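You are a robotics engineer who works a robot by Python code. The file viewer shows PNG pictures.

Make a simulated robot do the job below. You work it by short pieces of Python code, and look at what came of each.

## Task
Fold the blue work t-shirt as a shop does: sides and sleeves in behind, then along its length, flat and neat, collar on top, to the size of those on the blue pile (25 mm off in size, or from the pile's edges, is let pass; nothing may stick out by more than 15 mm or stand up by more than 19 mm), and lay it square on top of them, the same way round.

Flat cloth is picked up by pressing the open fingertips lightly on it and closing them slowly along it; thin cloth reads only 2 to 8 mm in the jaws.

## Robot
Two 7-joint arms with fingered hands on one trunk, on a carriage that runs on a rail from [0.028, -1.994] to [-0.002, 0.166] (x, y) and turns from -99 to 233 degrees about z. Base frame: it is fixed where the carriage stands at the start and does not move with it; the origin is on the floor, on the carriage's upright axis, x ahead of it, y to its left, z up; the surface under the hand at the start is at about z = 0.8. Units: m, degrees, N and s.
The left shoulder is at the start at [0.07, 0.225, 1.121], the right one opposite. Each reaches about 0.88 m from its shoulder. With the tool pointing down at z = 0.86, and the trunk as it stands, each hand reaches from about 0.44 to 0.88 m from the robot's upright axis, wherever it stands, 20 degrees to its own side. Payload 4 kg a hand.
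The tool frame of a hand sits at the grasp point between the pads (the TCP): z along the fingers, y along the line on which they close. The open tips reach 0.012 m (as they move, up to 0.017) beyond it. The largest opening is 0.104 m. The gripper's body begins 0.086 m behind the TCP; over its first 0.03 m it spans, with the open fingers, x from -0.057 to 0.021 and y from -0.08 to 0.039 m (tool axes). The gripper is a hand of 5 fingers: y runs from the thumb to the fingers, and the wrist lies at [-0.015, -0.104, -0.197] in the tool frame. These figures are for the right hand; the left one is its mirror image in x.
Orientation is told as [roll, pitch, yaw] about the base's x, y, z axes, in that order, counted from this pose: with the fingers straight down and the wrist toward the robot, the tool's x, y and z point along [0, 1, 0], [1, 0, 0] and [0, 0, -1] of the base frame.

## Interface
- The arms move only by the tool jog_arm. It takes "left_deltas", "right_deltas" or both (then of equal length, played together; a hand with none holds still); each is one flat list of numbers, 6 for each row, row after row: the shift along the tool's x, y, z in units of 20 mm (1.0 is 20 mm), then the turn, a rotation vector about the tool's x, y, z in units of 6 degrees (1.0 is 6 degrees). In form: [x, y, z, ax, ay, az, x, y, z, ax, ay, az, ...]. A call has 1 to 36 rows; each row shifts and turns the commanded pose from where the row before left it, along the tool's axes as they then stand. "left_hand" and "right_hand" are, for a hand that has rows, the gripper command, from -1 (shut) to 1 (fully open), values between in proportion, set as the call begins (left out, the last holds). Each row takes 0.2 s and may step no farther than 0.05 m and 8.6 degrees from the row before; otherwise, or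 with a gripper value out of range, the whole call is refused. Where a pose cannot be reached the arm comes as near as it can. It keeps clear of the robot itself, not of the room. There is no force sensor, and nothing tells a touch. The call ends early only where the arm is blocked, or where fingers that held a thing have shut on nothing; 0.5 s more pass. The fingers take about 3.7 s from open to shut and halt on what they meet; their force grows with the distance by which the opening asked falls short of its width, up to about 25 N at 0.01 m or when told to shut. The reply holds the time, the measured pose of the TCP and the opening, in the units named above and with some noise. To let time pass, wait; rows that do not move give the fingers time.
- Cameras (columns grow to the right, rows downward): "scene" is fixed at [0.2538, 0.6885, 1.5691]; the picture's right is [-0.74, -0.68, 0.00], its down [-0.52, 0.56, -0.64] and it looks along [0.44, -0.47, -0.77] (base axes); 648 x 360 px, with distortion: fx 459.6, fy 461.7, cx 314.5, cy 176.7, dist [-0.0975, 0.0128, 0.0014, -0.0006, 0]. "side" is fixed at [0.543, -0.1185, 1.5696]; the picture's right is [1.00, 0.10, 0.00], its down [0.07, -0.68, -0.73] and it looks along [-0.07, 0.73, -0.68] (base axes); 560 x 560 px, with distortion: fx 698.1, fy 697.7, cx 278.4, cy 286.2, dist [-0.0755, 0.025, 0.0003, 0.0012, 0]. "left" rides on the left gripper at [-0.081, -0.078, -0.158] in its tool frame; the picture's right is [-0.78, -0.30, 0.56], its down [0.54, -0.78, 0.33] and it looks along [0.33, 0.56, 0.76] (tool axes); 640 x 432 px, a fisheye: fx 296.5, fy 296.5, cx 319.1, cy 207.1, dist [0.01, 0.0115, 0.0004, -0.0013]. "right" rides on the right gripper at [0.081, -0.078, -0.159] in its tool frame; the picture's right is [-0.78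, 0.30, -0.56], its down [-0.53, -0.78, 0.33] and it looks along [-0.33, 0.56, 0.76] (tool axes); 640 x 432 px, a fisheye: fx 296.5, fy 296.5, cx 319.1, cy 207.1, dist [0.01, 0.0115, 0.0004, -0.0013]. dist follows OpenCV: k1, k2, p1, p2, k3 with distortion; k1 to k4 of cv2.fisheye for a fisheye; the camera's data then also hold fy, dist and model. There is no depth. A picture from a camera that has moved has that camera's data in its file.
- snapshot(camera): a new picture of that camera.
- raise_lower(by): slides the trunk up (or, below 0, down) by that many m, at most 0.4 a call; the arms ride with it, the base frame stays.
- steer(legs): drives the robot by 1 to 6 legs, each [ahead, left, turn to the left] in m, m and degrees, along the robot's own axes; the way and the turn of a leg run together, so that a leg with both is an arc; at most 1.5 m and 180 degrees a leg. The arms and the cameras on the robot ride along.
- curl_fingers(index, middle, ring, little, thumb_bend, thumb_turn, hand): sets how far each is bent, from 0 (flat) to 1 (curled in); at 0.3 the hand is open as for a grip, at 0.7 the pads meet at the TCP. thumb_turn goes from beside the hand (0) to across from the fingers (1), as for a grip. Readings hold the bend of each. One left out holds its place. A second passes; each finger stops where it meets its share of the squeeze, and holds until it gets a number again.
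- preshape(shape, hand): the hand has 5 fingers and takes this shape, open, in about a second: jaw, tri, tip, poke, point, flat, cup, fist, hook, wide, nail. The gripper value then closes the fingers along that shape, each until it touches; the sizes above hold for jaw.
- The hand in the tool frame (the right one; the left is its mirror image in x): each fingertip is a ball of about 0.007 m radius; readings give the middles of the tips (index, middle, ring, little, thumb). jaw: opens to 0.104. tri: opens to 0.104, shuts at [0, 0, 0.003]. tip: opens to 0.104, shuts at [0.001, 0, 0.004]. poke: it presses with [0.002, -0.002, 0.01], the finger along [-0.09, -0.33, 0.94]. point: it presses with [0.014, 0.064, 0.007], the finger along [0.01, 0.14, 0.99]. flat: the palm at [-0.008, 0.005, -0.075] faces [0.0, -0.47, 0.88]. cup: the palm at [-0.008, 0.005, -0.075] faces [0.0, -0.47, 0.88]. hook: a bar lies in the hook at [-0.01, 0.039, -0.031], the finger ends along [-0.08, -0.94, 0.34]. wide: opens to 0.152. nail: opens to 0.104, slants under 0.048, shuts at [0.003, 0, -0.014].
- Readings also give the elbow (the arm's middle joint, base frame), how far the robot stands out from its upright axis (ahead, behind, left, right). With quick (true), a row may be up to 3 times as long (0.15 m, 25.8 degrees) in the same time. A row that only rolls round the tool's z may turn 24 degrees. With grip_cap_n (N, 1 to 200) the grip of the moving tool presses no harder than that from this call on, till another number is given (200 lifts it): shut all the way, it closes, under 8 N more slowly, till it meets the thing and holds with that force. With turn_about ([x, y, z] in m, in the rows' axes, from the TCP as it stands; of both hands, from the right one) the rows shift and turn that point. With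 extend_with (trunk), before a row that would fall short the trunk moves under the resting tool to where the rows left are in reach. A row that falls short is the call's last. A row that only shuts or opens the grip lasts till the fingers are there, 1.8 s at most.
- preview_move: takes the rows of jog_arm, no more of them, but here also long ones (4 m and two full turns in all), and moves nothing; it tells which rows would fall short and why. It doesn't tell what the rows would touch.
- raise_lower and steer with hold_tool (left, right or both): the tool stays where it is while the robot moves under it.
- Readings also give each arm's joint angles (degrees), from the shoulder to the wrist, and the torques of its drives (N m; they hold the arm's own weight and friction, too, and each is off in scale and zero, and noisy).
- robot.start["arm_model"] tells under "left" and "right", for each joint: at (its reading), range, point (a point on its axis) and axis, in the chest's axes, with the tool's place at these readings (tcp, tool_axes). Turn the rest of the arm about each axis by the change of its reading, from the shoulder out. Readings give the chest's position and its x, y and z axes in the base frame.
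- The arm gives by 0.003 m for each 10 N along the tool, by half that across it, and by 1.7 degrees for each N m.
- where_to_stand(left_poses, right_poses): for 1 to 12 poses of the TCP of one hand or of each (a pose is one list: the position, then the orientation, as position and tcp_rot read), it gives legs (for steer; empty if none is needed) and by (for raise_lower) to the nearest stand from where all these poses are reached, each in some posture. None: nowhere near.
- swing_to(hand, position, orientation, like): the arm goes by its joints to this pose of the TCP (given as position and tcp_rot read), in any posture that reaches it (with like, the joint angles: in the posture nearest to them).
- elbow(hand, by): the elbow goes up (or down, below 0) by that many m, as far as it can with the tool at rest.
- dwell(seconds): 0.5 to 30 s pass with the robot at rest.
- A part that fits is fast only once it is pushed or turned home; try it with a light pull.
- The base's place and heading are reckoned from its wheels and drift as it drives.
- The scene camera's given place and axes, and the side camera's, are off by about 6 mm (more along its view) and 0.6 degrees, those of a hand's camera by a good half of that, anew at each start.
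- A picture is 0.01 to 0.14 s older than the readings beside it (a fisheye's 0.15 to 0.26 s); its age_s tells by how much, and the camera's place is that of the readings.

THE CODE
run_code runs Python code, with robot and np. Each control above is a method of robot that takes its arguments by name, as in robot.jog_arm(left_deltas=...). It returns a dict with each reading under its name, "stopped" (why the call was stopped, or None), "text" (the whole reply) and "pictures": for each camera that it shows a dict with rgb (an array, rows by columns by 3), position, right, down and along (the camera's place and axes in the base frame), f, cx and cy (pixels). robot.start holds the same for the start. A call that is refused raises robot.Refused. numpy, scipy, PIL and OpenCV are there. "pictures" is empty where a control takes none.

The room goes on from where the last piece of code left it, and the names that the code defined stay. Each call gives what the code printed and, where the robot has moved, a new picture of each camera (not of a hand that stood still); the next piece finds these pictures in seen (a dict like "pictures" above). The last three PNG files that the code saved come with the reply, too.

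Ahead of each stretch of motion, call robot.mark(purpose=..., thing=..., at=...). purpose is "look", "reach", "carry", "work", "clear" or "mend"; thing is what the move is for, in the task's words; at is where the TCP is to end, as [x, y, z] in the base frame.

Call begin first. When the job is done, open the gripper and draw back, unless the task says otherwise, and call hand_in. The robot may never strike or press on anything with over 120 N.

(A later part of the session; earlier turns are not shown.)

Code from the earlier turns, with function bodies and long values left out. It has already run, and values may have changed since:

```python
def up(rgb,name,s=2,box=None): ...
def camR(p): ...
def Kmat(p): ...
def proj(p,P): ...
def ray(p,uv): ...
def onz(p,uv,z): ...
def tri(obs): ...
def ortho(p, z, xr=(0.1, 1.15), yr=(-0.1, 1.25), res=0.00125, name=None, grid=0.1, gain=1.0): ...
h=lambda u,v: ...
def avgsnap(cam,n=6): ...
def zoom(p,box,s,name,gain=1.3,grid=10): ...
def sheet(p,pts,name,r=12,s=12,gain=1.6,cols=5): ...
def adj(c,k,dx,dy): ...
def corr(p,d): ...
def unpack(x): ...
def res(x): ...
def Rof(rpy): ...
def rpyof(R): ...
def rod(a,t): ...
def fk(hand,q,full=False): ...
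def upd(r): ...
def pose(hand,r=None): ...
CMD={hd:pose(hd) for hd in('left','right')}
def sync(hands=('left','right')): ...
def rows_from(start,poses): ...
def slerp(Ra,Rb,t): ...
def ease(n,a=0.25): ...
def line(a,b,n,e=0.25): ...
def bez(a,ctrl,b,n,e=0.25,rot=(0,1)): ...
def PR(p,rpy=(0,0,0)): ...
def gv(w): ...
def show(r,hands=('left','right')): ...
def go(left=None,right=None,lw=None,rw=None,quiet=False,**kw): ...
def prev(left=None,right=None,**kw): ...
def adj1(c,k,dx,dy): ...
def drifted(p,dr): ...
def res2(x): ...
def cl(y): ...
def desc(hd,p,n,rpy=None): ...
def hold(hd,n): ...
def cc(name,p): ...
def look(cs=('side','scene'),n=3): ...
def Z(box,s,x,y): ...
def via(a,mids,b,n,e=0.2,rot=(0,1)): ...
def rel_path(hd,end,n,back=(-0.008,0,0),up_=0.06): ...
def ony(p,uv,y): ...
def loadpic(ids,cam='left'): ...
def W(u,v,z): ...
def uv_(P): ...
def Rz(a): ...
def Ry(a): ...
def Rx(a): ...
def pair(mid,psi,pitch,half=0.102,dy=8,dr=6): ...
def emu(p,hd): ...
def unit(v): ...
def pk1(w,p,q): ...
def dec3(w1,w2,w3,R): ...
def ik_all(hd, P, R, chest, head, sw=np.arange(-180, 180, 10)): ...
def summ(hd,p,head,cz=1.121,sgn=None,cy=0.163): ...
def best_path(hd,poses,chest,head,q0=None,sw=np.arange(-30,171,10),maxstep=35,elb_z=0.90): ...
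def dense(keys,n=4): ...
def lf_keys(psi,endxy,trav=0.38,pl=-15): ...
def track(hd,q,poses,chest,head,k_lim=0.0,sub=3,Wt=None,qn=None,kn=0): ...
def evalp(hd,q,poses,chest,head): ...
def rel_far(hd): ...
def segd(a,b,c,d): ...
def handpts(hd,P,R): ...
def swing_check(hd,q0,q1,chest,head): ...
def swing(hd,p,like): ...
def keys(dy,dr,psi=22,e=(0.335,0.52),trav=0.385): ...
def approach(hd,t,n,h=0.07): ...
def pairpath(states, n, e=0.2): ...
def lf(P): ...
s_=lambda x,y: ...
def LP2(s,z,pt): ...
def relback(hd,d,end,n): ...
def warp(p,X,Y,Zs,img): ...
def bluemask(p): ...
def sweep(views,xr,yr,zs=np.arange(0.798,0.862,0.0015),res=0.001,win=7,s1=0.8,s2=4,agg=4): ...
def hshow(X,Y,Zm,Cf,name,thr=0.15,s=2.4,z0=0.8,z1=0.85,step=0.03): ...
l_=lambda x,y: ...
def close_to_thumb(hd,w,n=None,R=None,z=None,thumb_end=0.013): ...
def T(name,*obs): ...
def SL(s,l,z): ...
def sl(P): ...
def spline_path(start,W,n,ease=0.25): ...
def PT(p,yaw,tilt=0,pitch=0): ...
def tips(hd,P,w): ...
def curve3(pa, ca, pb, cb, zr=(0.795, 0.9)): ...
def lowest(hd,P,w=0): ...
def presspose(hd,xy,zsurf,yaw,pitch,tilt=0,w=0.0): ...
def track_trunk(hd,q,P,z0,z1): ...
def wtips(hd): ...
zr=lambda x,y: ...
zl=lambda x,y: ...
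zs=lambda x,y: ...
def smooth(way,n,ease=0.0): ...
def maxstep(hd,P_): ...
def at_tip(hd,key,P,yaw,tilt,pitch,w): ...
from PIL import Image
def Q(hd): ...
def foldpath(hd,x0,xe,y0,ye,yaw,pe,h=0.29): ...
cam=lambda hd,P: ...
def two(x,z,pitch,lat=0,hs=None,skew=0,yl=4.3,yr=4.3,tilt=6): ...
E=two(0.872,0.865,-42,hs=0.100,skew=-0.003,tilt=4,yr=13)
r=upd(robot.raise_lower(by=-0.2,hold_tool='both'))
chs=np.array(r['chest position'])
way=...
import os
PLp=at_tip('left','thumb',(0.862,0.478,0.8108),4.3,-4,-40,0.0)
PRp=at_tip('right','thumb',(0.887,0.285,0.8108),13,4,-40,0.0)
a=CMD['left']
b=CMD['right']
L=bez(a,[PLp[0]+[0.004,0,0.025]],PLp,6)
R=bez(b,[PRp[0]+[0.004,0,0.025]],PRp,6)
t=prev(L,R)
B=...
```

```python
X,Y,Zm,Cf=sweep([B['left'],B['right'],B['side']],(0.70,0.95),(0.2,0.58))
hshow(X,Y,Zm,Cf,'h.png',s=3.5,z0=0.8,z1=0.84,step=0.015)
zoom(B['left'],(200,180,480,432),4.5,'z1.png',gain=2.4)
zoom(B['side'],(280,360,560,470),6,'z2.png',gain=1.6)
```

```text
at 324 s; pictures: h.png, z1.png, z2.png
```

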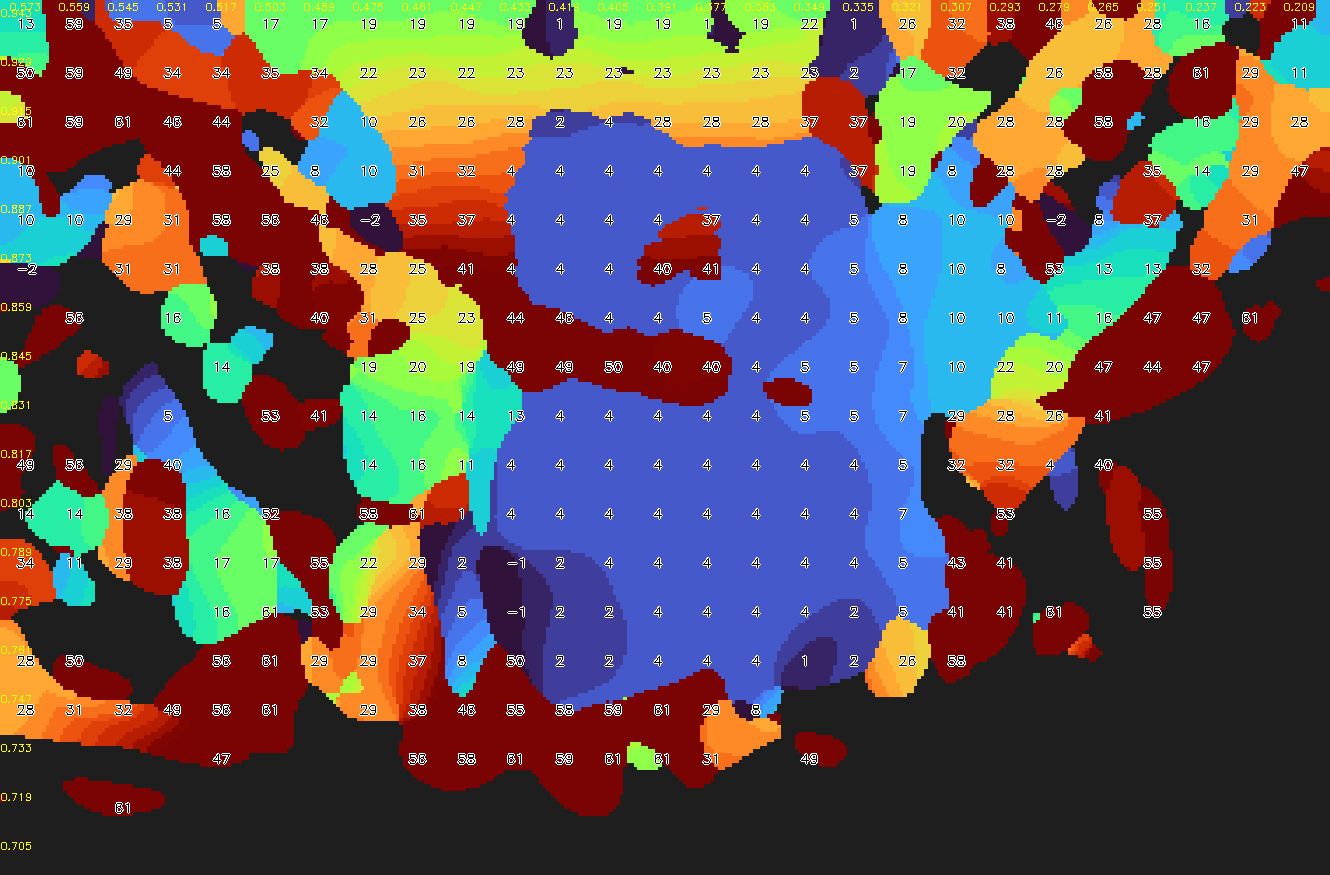

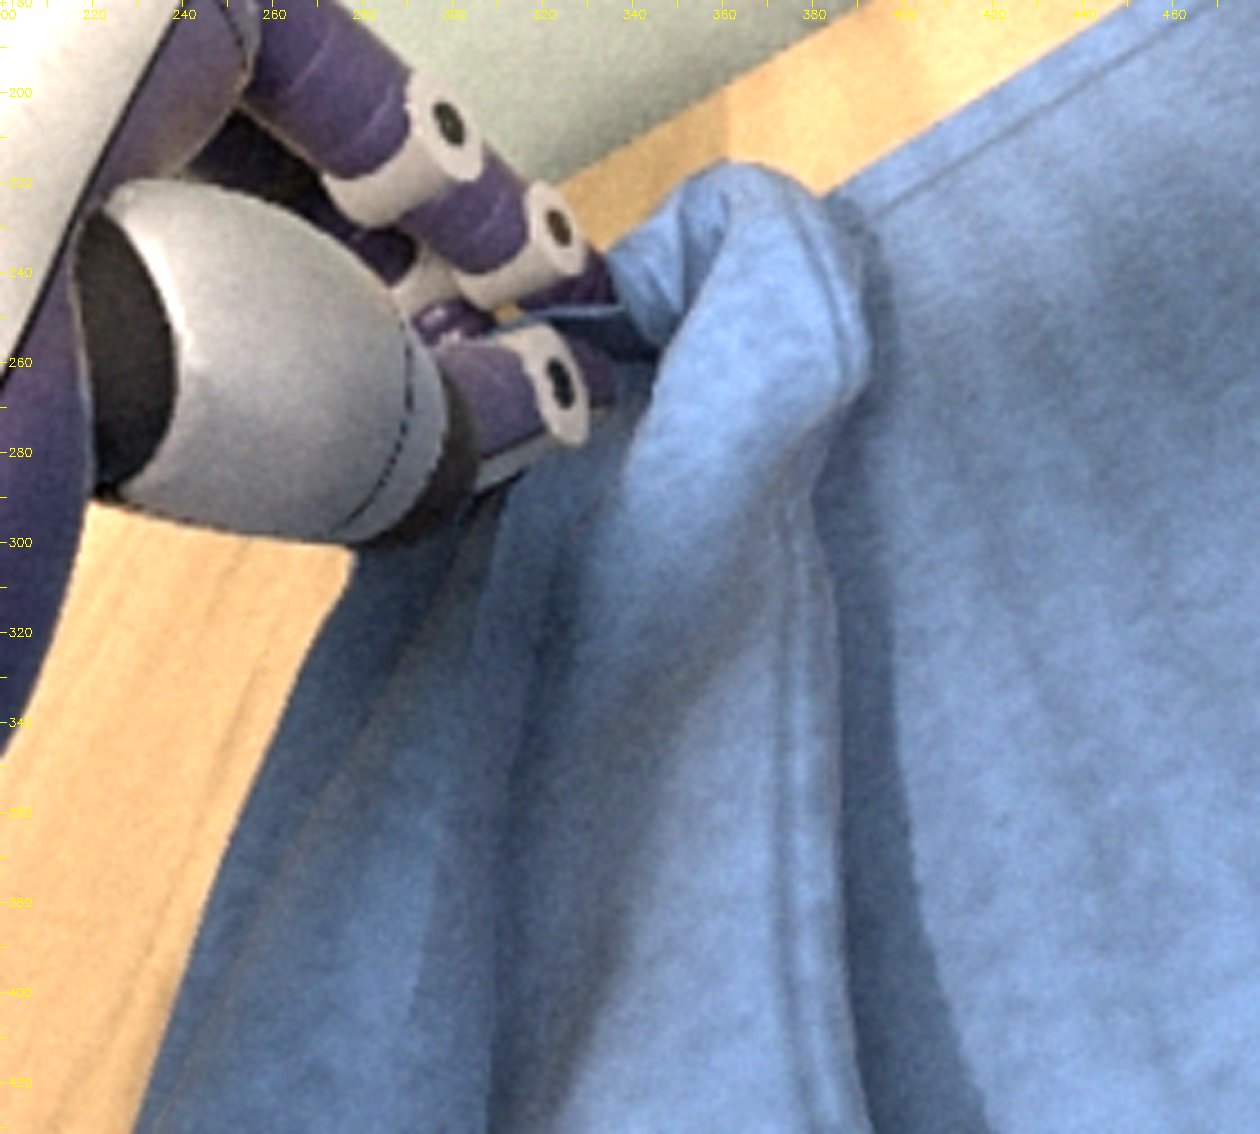

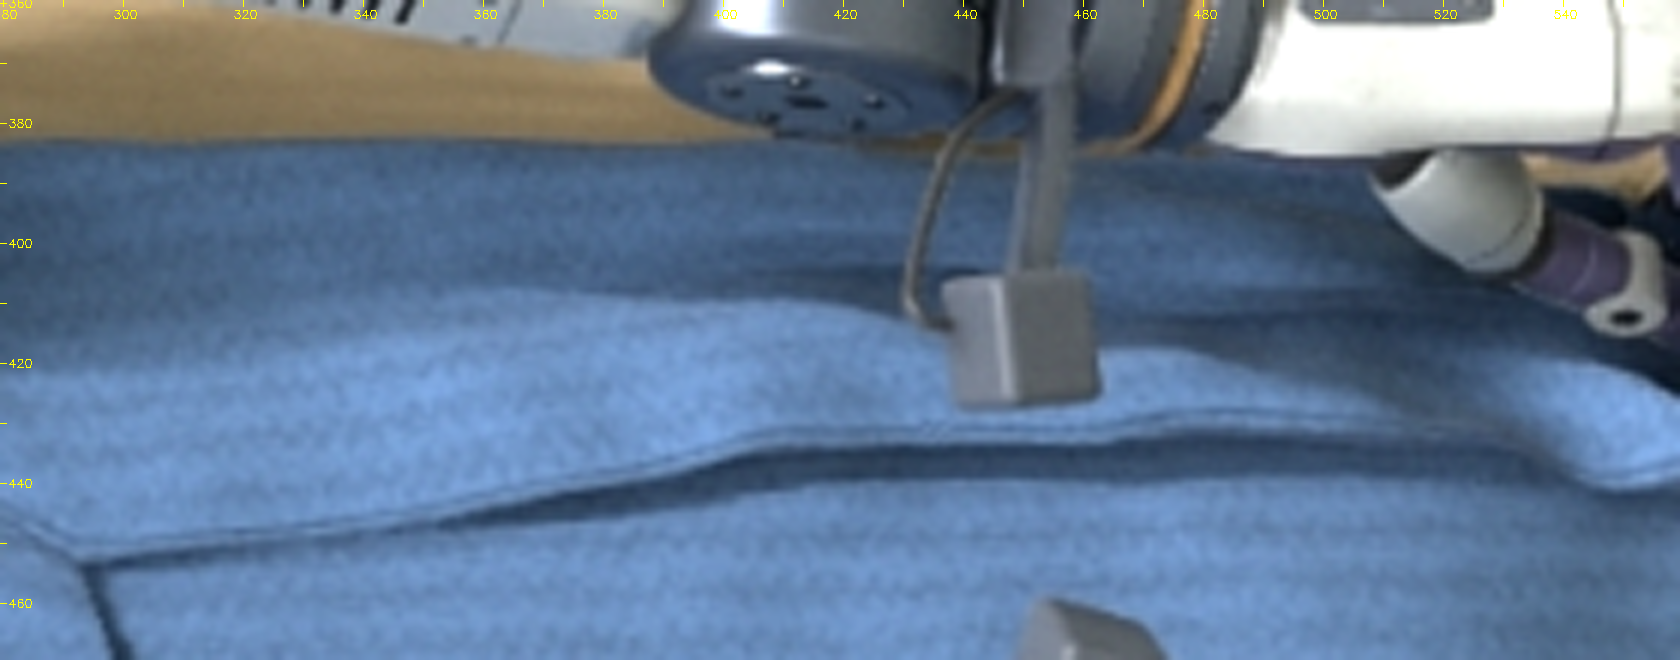

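```python
d=-np.array([np.cos(np.radians(5)),np.sin(np.radians(5)),0])
tl=np.array([0.862,0.478,0.8098]); tr=np.array([0.887,0.285,0.8098])
L=[];R=[]
for s in ease(13,0.25):
    pit=-40+ (36)*min(1,s*1.1)
    L.append(at_tip('left','thumb',tl+d*0.120*s,4.3+(6-4.3)*s,-4-2*s,pit,0.0))
    R.append(at_tip('right','thumb',tr+d*0.118*s,13-1*s,4+2*s,pit,0.0))
t=prev(L,R); print(t[:300],maxstep('left',L),maxstep('right',R))
print([round(np.linalg.norm(cam('left',l)-cam('right',r_)),3) for l,r_ in zip(L,R)][::3])
if t.startswith('every'):
    robot.mark(purpose='mend',thing='hem of the blue work t-shirt (panel slipped from the grips)',at=[float(v) for v in L[-1][0]])
    go(left=L,right=R)
    print(wtips('left'),wtips('right'))
    B=look(('side','left','right','scene'),3)
    Image.fromarray(np.hstack([np.clip(B[c]['rgb']*1.9,0,255).astype(np.uint8) for c in ('left','right')])).resize((1920,648),Image.LANCZOS).save('hands.png')
    ortho(B['left'],0.804,(0.66,0.86),(0.18,0.58),0.0005,'o2.png',grid=0.02,gain=1.9)
```

```text
every row is in reach (np.float64(0.01115269104066369), np.float64(3.782321941854139)) (np.float64(0.011061714147702673), np.float64(3.7805705912157546))
[np.float64(0.08), np.float64(0.079), np.float64(0.077), np.float64(0.076), np.float64(0.076)]
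t 327.0 stopped None base [-0.0008, 0.1621, 12.4] chest [-0.0038, 0.1625, 0.9991]
  left [0.7511 0.4686 0.817 ] [-5.7, -4.5, 5.9] err mm [-0.1 -0.1  3.6] w 0.0 elbow [0.317, 0.556, 0.972] q [84.4, 18.6, -74.8, 47.7, 65.6, -55.9, 25.8]
  right [0.7784 0.2755 0.8157] [6.1, -4.3, 12.1] err mm [ 0.4 -0.7  2.3] w 0.0 elbow [0.453, -0.018, 1.025] q [95.1, 11.7, -101.6, 50.8, 74.2, -50.9, 50.7]
[[0.7572 0.4624 0.8128]
 [0.7525 0.4803 0.812 ]
 [0.7469 0.4955 0.8142]
 [0.7476 0.5126 0.8246]
 [0.7458 0.468  0.8139]] [[0.782  0.2822 0.8115]
 [0.7841 0.2681 0.8108]
 [0.7845 0.2491 0.8122]
 [0.7882 0.2327 0.8229]
 [0.7727 0.2745 0.8134]]
at 327 s; pictures: scene, right, left, side, hands.png, o2.png
```

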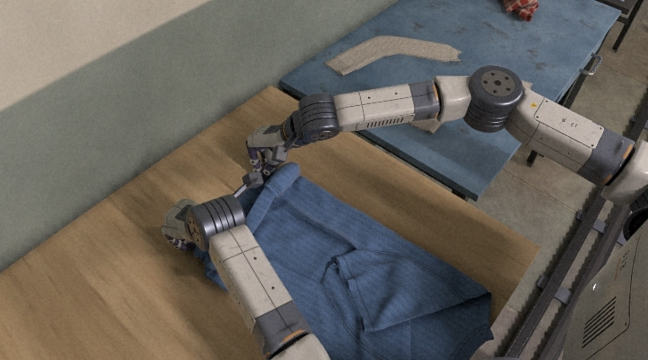

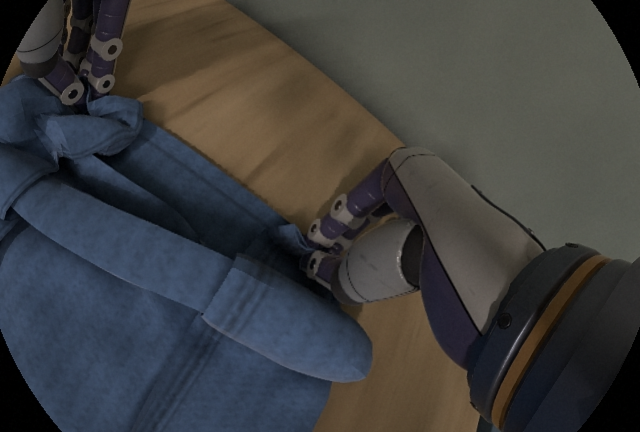

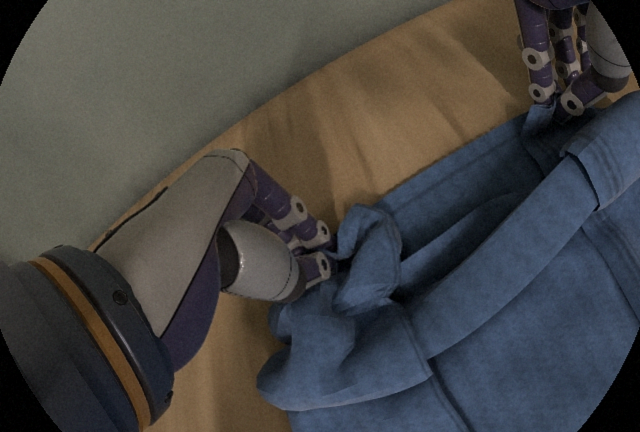

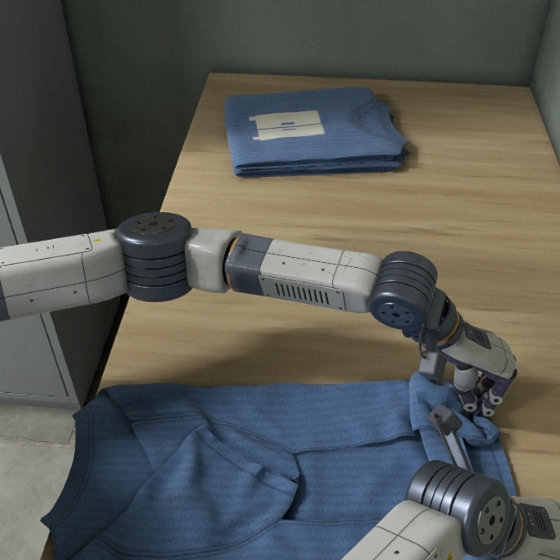

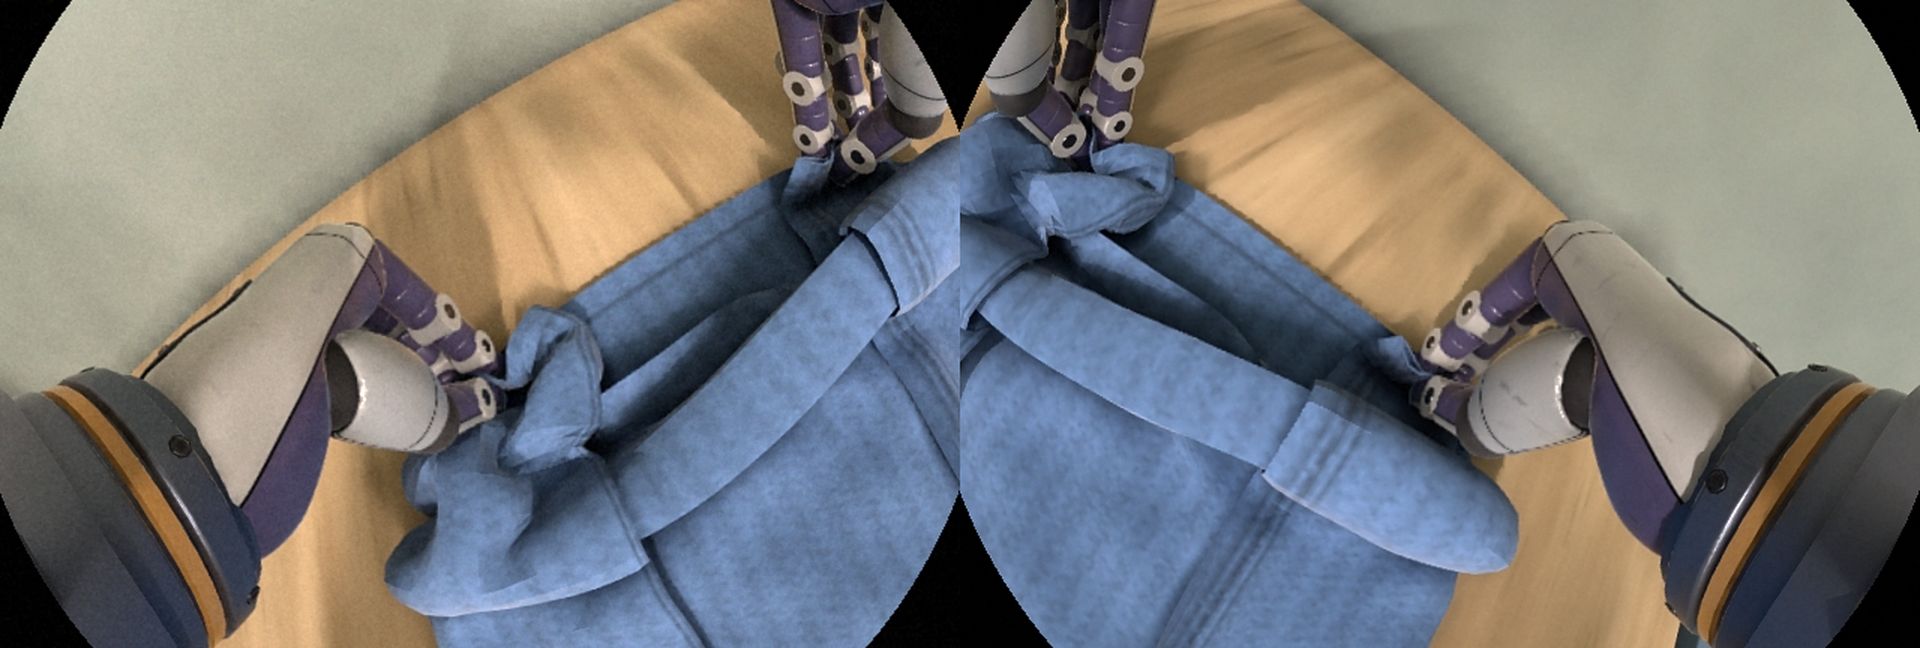

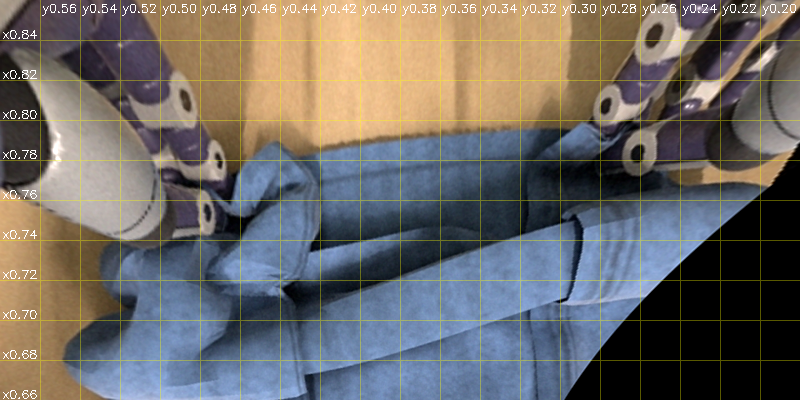

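```python
a=CMD['left']; b=CMD['right']
A1=(a[0]+d*0.015,a[1]); B1=(b[0]+d*0.012,b[1])
L=line(a,A1,2)+line(A1,(A1[0]+[0,0,0.0105],A1[1]),2); R=line(b,B1,2)+line(B1,(B1[0]+[0,0,0.0095],B1[1]),2)
w=0.043
HL=at_tip('left','thumb',(0.722,0.466,0.8195),6,-6,1,w); HR=at_tip('right','thumb',(0.745,0.271,0.8195),11,6,1,w)
robot.mark(purpose='mend',thing='hem of the blue work t-shirt (deeper grip)',at=[float(v) for v in HL[0]])
go(left=L,right=R,quiet=True)
L=line(CMD['left'],HL,7,0.0); R=line(CMD['right'],HR,7,0.0)
t=prev(L,R); print(t[:300])
go(left=L,right=R,lw=w,rw=w)
print(wtips('left'),wtips('right'))
B=look(('side','left','right','scene'),3)
Image.fromarray(np.hstack([np.clip(B[c]['rgb']*1.9,0,255).astype(np.uint8) for c in ('left','right')])).resize((1920,648),Image.LANCZOS).save('hands.png')
i1=ortho(B['left'],0.804,(0.66,0.86),(0.18,0.58),0.0005,None,grid=0.02,gain=1.9); i2=ortho(B['right'],0.804,(0.66,0.86),(0.18,0.58),0.0005,None,grid=0.02,gain=1.9)
Image.fromarray(np.vstack([i1,i2])).save('o2.png')
```

```text
every row is in reach
t 330.3 stopped None base [-0.0008, 0.1621, 12.4] chest [-0.0028, 0.163, 0.999]
  left [0.7519 0.4697 0.8209] [-6.1, 1.1, 6.0] err mm [-0.4  0.2 -1.1] w 0.0435 elbow [0.331, 0.53, 0.986] q [86.9, 13.7, -74.6, 37.1, 71.3, -60.3, 19.0]
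  right [0.7751 0.2756 0.8206] [6.1, 1.0, 11.0] err mm [ 0.1 -0.9 -1.4] w 0.0439 elbow [0.451, -0.001, 1.025] q [94.9, 8.8, -98.7, 44.2, 79.6, -56.4, 44.6]
[[0.7815 0.4667 0.8177]
 [0.7796 0.483  0.8155]
 [0.7778 0.4997 0.8181]
 [0.7782 0.5157 0.8278]
 [0.7214 0.4659 0.8183]] [[0.8027 0.2869 0.8169]
 [0.8058 0.2698 0.815 ]
 [0.8098 0.2533 0.8166]
 [0.8135 0.2383 0.827 ]
 [0.7462 0.2701 0.8179]]
at 330 s; pictures: scene, right, left, side, hands.png, o2.png
```

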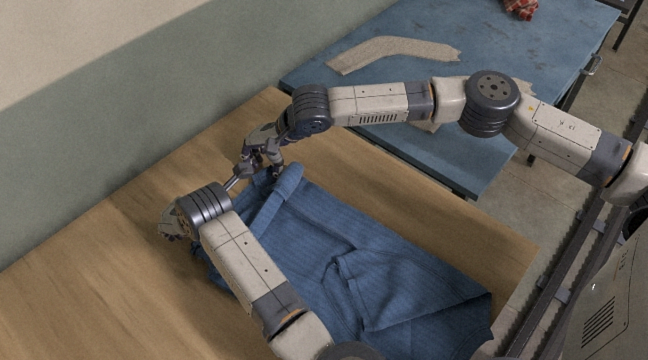

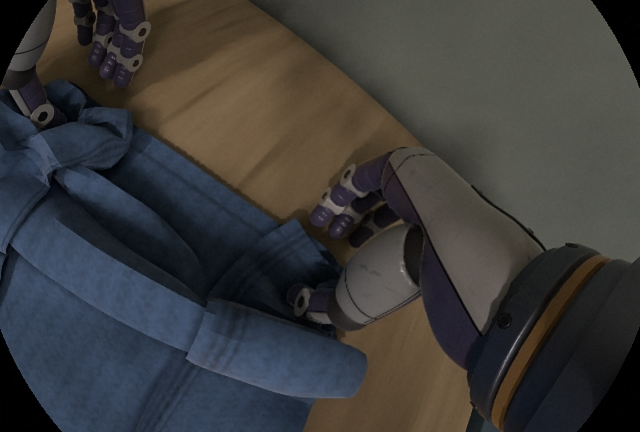

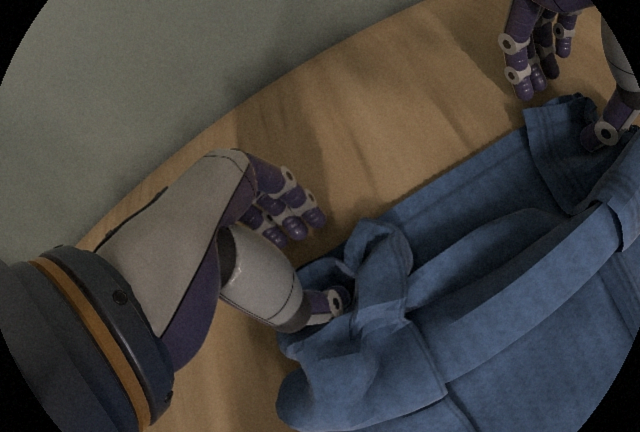

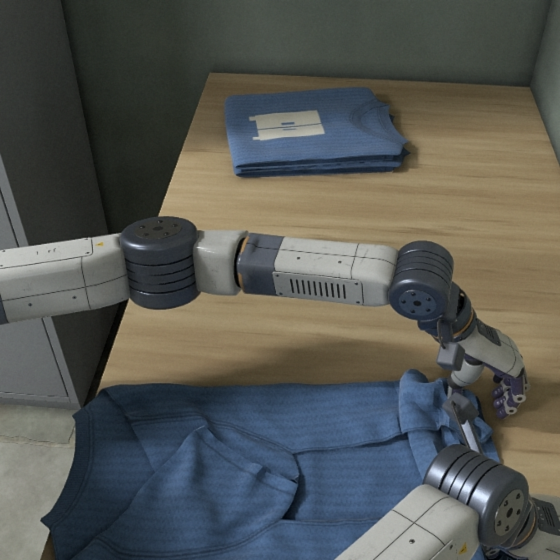

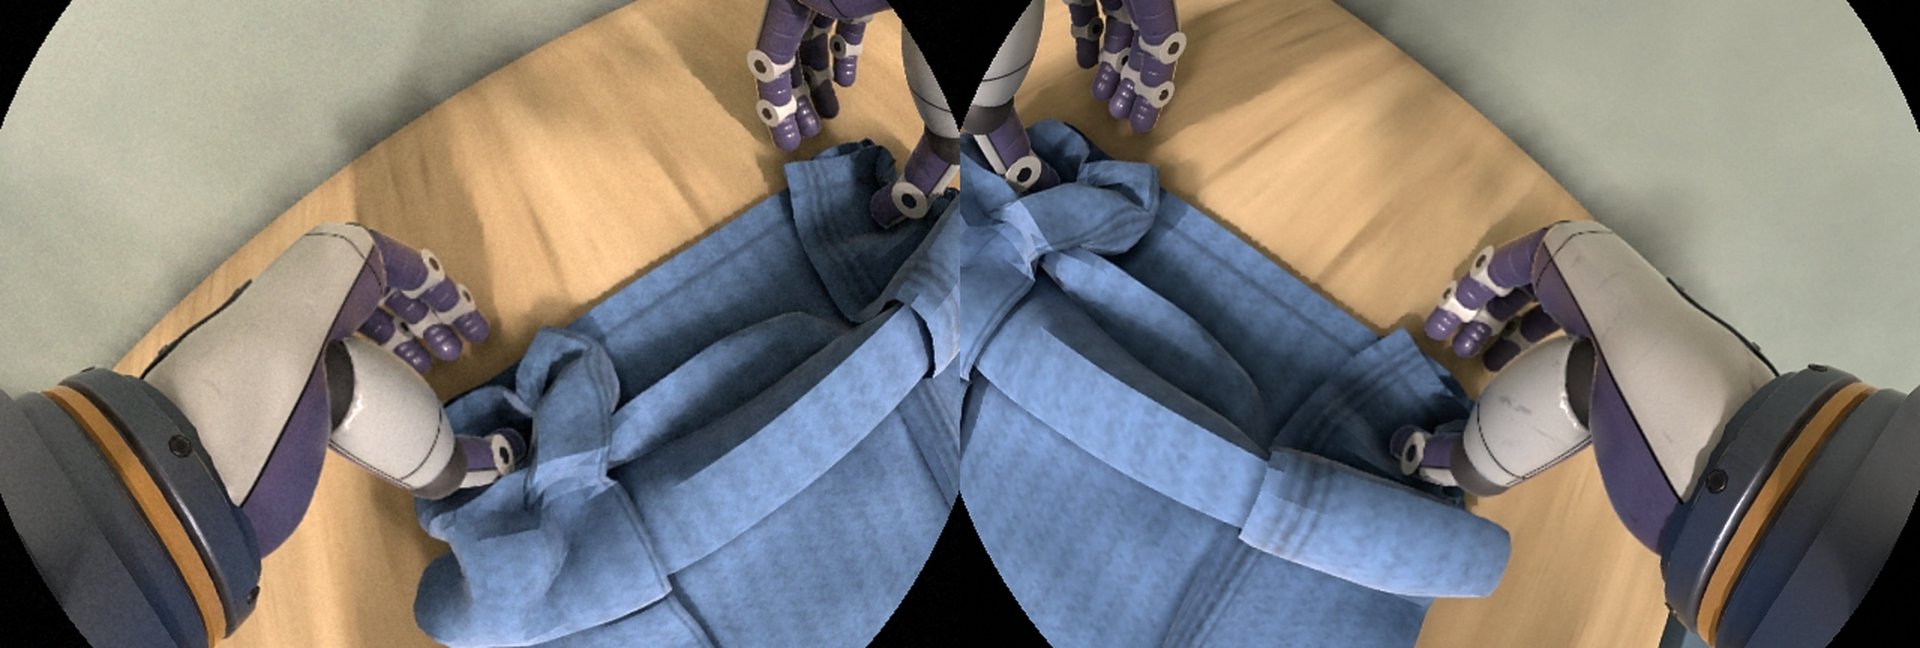

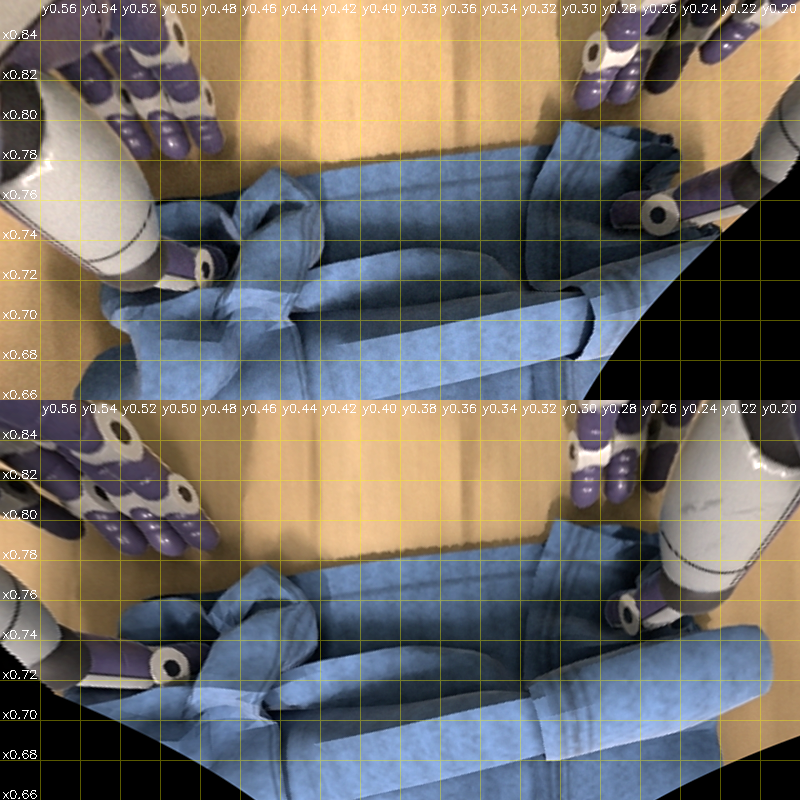

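```python
GL=at_tip('left','thumb',(0.7225,0.468,0.8106),6,-6,3.5,w); GR=at_tip('right','thumb',(0.748,0.272,0.8106),11,6,3.8,w)
L=line(CMD['left'],GL,3); R=line(CMD['right'],GR,3)
t=prev(L,R); print(t[:300])
robot.mark(purpose='reach',thing='hem corners of the blue work t-shirt',at=[float(v) for v in GL[0]])
if t.startswith('every'):
    go(left=L,right=R); print(wtips('left'),wtips('right'))
    L=close_to_thumb('left',w,n=10,z=0.8113); R=close_to_thumb('right',w,n=10,z=0.8113)
    go(left=L,right=R,lw=0,rw=0)
    print(wtips('left'),wtips('right'))
    B=look(('side','left','right','scene'),3)
    Image.fromarray(np.hstack([np.clip(B[c]['rgb']*1.9,0,255).astype(np.uint8) for c in ('left','right')])).resize((1920,648),Image.LANCZOS).save('hands.png')
    zoom(B['right'],(0,40,200,240),5,'z1.png',gain=2.4)
    zoom(B['left'],(440,40,640,240),5,'z2.png',gain=2.4)
```

```text
every row is in reach
t 331.3 stopped None base [-0.0008, 0.1621, 12.4] chest [-0.0038, 0.1626, 0.9992]
  left [0.753  0.4712 0.8145] [-5.7, 2.9, 6.0] err mm [ 0.1 -0.3  2.8] w 0.0435 elbow [0.338, 0.513, 0.988] q [87.2, 10.6, -74.0, 30.6, 72.4, -61.1, 15.1]
  right [0.7786 0.2762 0.8142] [6.1, 3.6, 11.0] err mm [ 0.5 -1.3  2.6] w 0.0439 elbow [0.449, 0.02, 1.017] q [93.5, 5.3, -96.9, 36.2, 82.4, -58.2, 38.7]
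[[0.7825 0.4682 0.8103]
 [0.7805 0.4845 0.8083]
 [0.7788 0.5012 0.8109]
 [0.7795 0.5172 0.8207]
 [0.7224 0.4675 0.8129]] [[0.806  0.2875 0.8092]
 [0.8079 0.271  0.8079]
 [0.8131 0.2539 0.8089]
 [0.8173 0.2389 0.8192]
 [0.7496 0.2707 0.8128]]
t 334.0 stopped None base [-0.0008, 0.1621, 12.4] chest [-0.0043, 0.1626, 0.9991]
  left [0.7371 0.4696 0.8145] [-6.0, 3.3, 6.0] err mm [-0.4 -0.3  3.2] w 0.0 elbow [0.326, 0.539, 0.982] q [86.1, 15.4, -74.5, 40.5, 71.0, -62.8, 20.5]
  right [0.7625 0.2747 0.8147] [6.3, 3.7, 11.1] err mm [-0.4  0.2  3.4] w 0.0 elbow [0.452, -0.002, 1.022] q [94.3, 9.1, -97.7, 44.9, 80.5, -58.8, 44.2]
[[0.7428 0.4627 0.8102]
 [0.7409 0.4802 0.8089]
 [0.7346 0.4971 0.8113]
 [0.7341 0.5126 0.8208]
 [0.7273 0.4678 0.8127]] [[0.7657 0.2777 0.8106]
 [0.7691 0.266  0.8077]
 [0.7686 0.2476 0.8116]
 [0.7736 0.2318 0.8215]
 [0.7506 0.2716 0.8132]]
at 334 s; pictures: scene, right, left, side, hands.png, z1.png, z2.png
```

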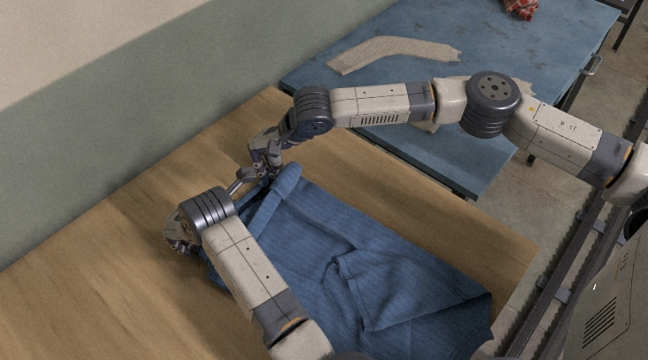

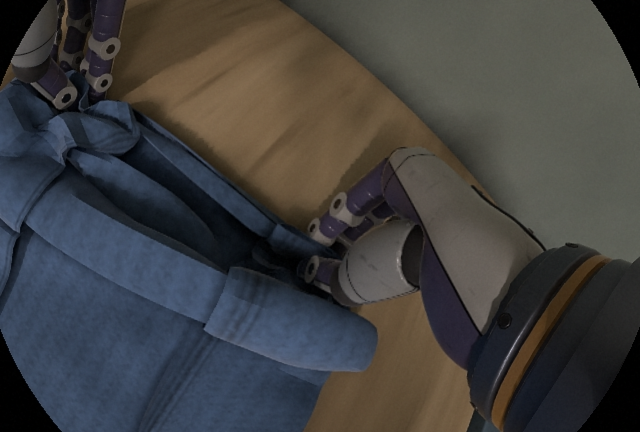

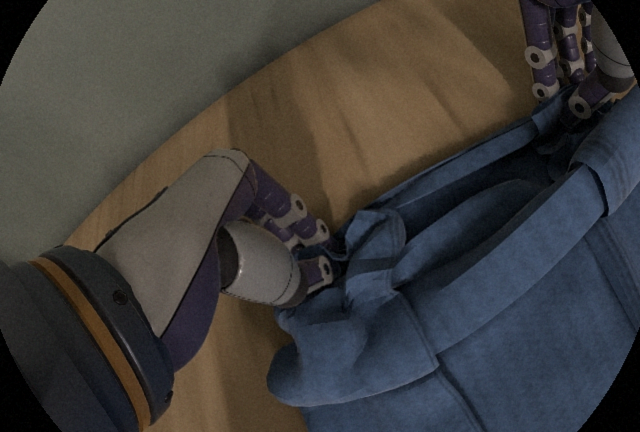

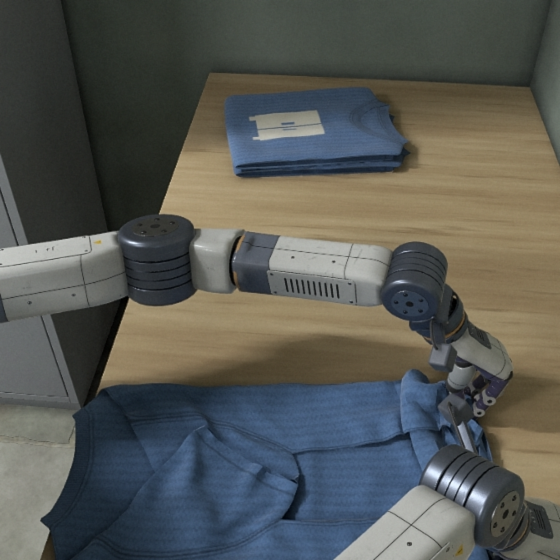

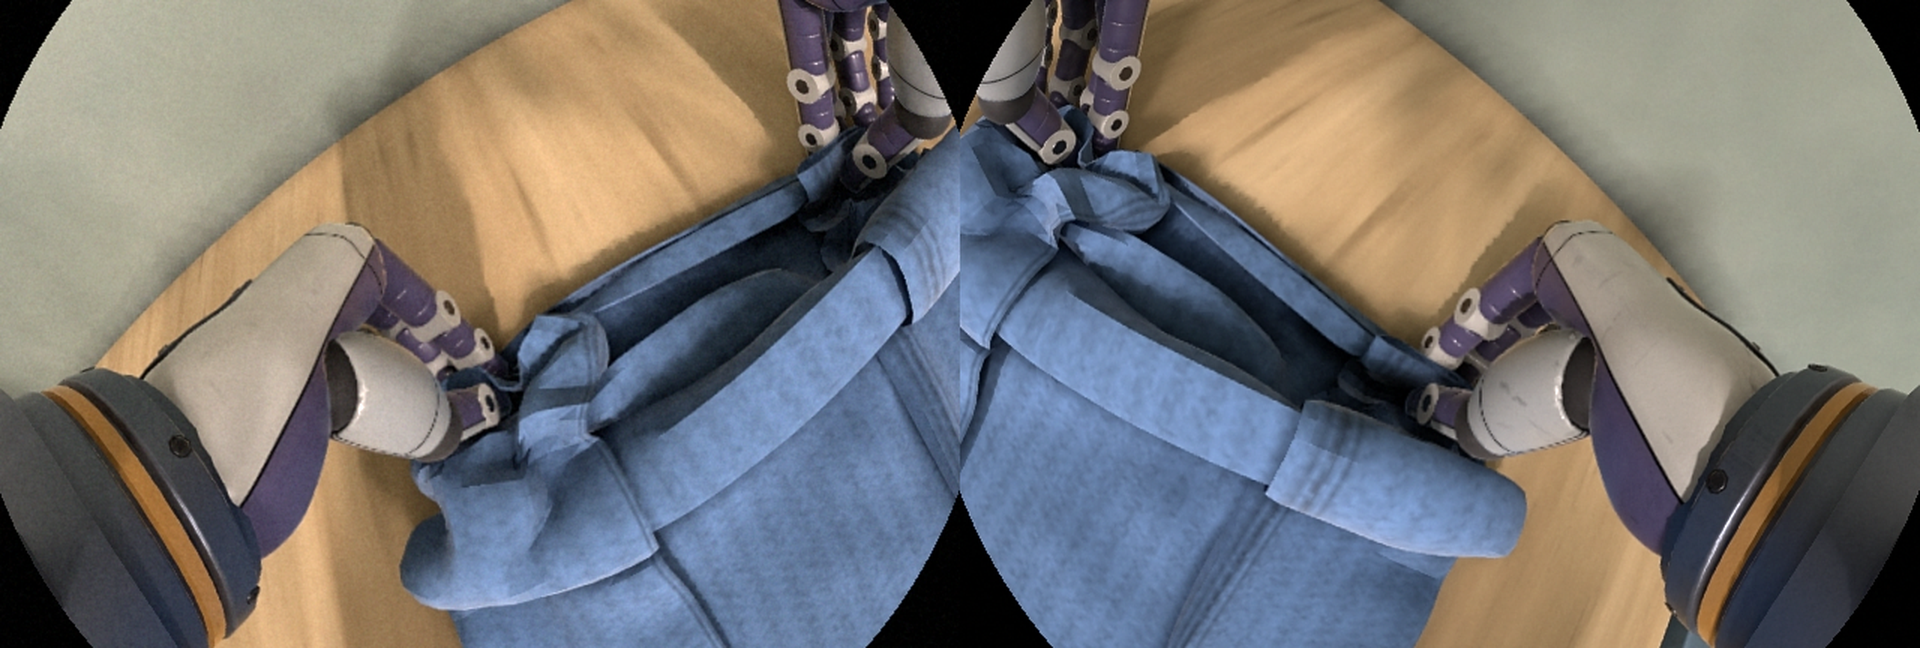

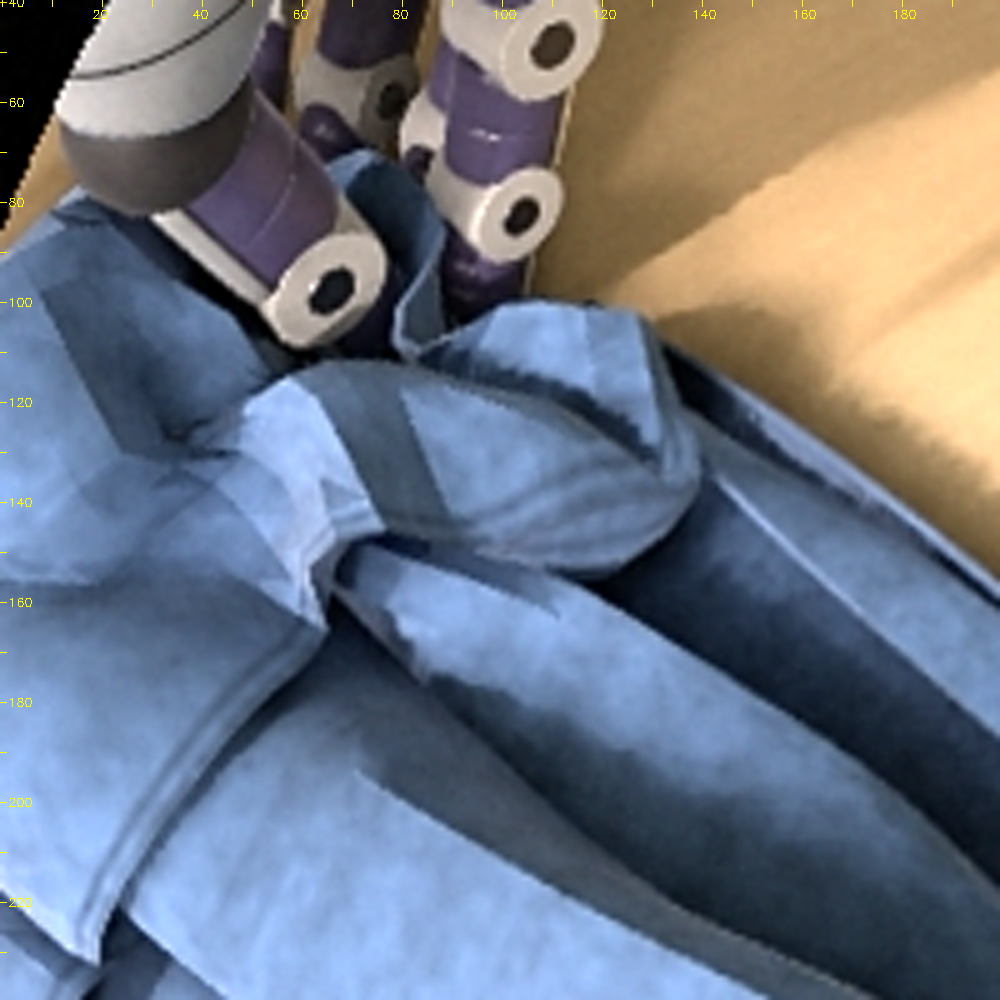

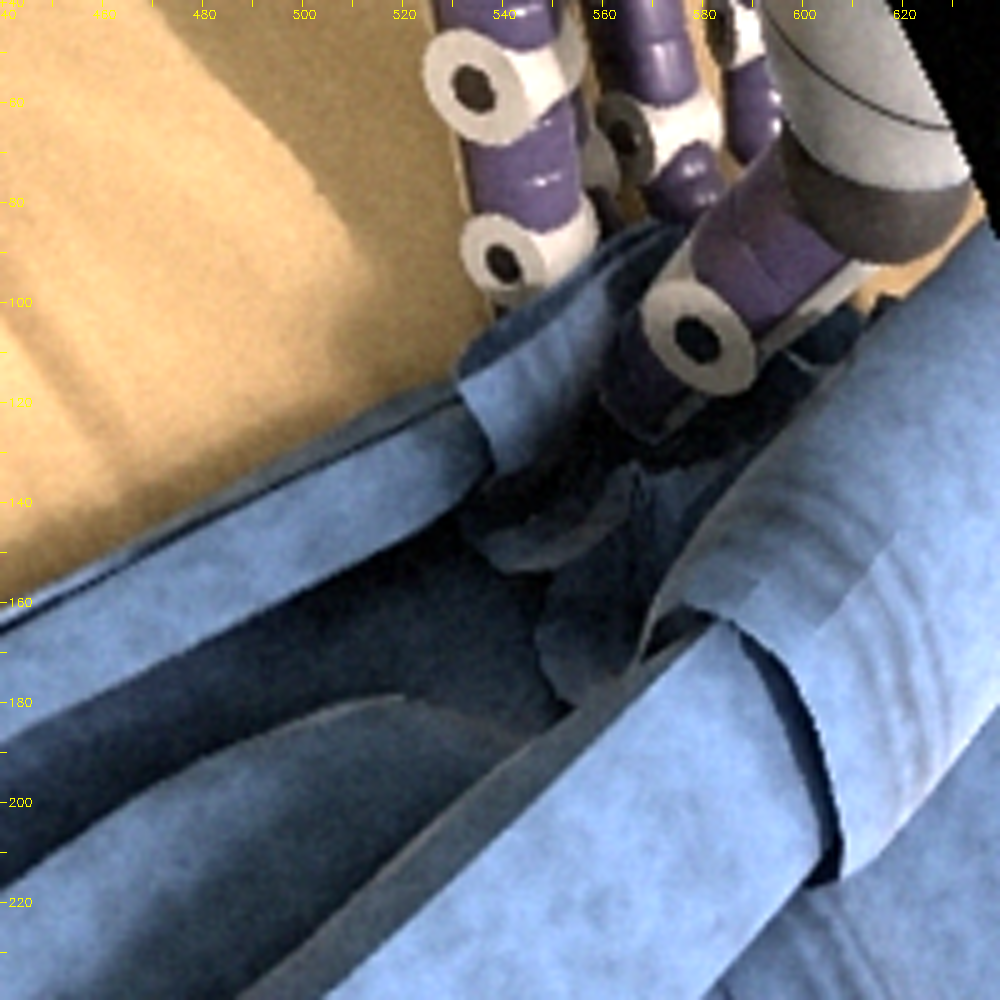

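```python
AX=np.radians(5.5); eA=np.array([np.cos(AX),np.sin(AX),0]); eL=np.array([-np.sin(AX),np.cos(AX),0])
M0=(CMD['left'][0]+CMD['right'][0])/2; dv=(CMD['left'][0]-CMD['right'][0])/2; HS=dv@eL; SK=dv@eA
print(M0,HS,SK)
robot.mark(purpose='work',thing='hem half of the blue work t-shirt (fold along its length)',at=[float(v) for v in CMD['left'][0]+[0,0,0.2]])
r=upd(robot.raise_lower(by=0.2)); show(r); sync(); chs=np.array(r['chest position'])
B=look(('side','left','right','scene'),3)
Image.fromarray(np.hstack([np.clip(B[c]['rgb']*1.9,0,255).astype(np.uint8) for c in ('left','right')])).resize((1920,648),Image.LANCZOS).save('hands.png')
zoom(B['scene'],(100,60,560,360),3.5,'z3.png',gain=1.8)
```

```text
[0.75018484 0.37221113 0.8113    ] 0.09843626165529049 -0.0032803384713664258
t 337.3 stopped None base [-0.0008, 0.1621, 12.4] chest [-0.0023, 0.163, 1.1982]
  left [0.7383 0.4701 1.0088] [-6.0, 3.4, 6.0] err mm [  0.8   0.2 197.5] w 0.0 elbow [0.326, 0.541, 1.181] q [86.3, 15.7, -75.9, 40.9, 71.9, -62.2, 20.9]
  right [0.7639 0.2739 1.0094] [6.1, 3.9, 11.0] err mm [  1.   -0.6 198.1] w 0.0 elbow [0.452, -0.003, 1.223] q [94.8, 9.1, -99.6, 45.1, 81.9, -58.0, 44.5]
at 337 s; pictures: scene, right, left, side, hands.png, z3.png
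```

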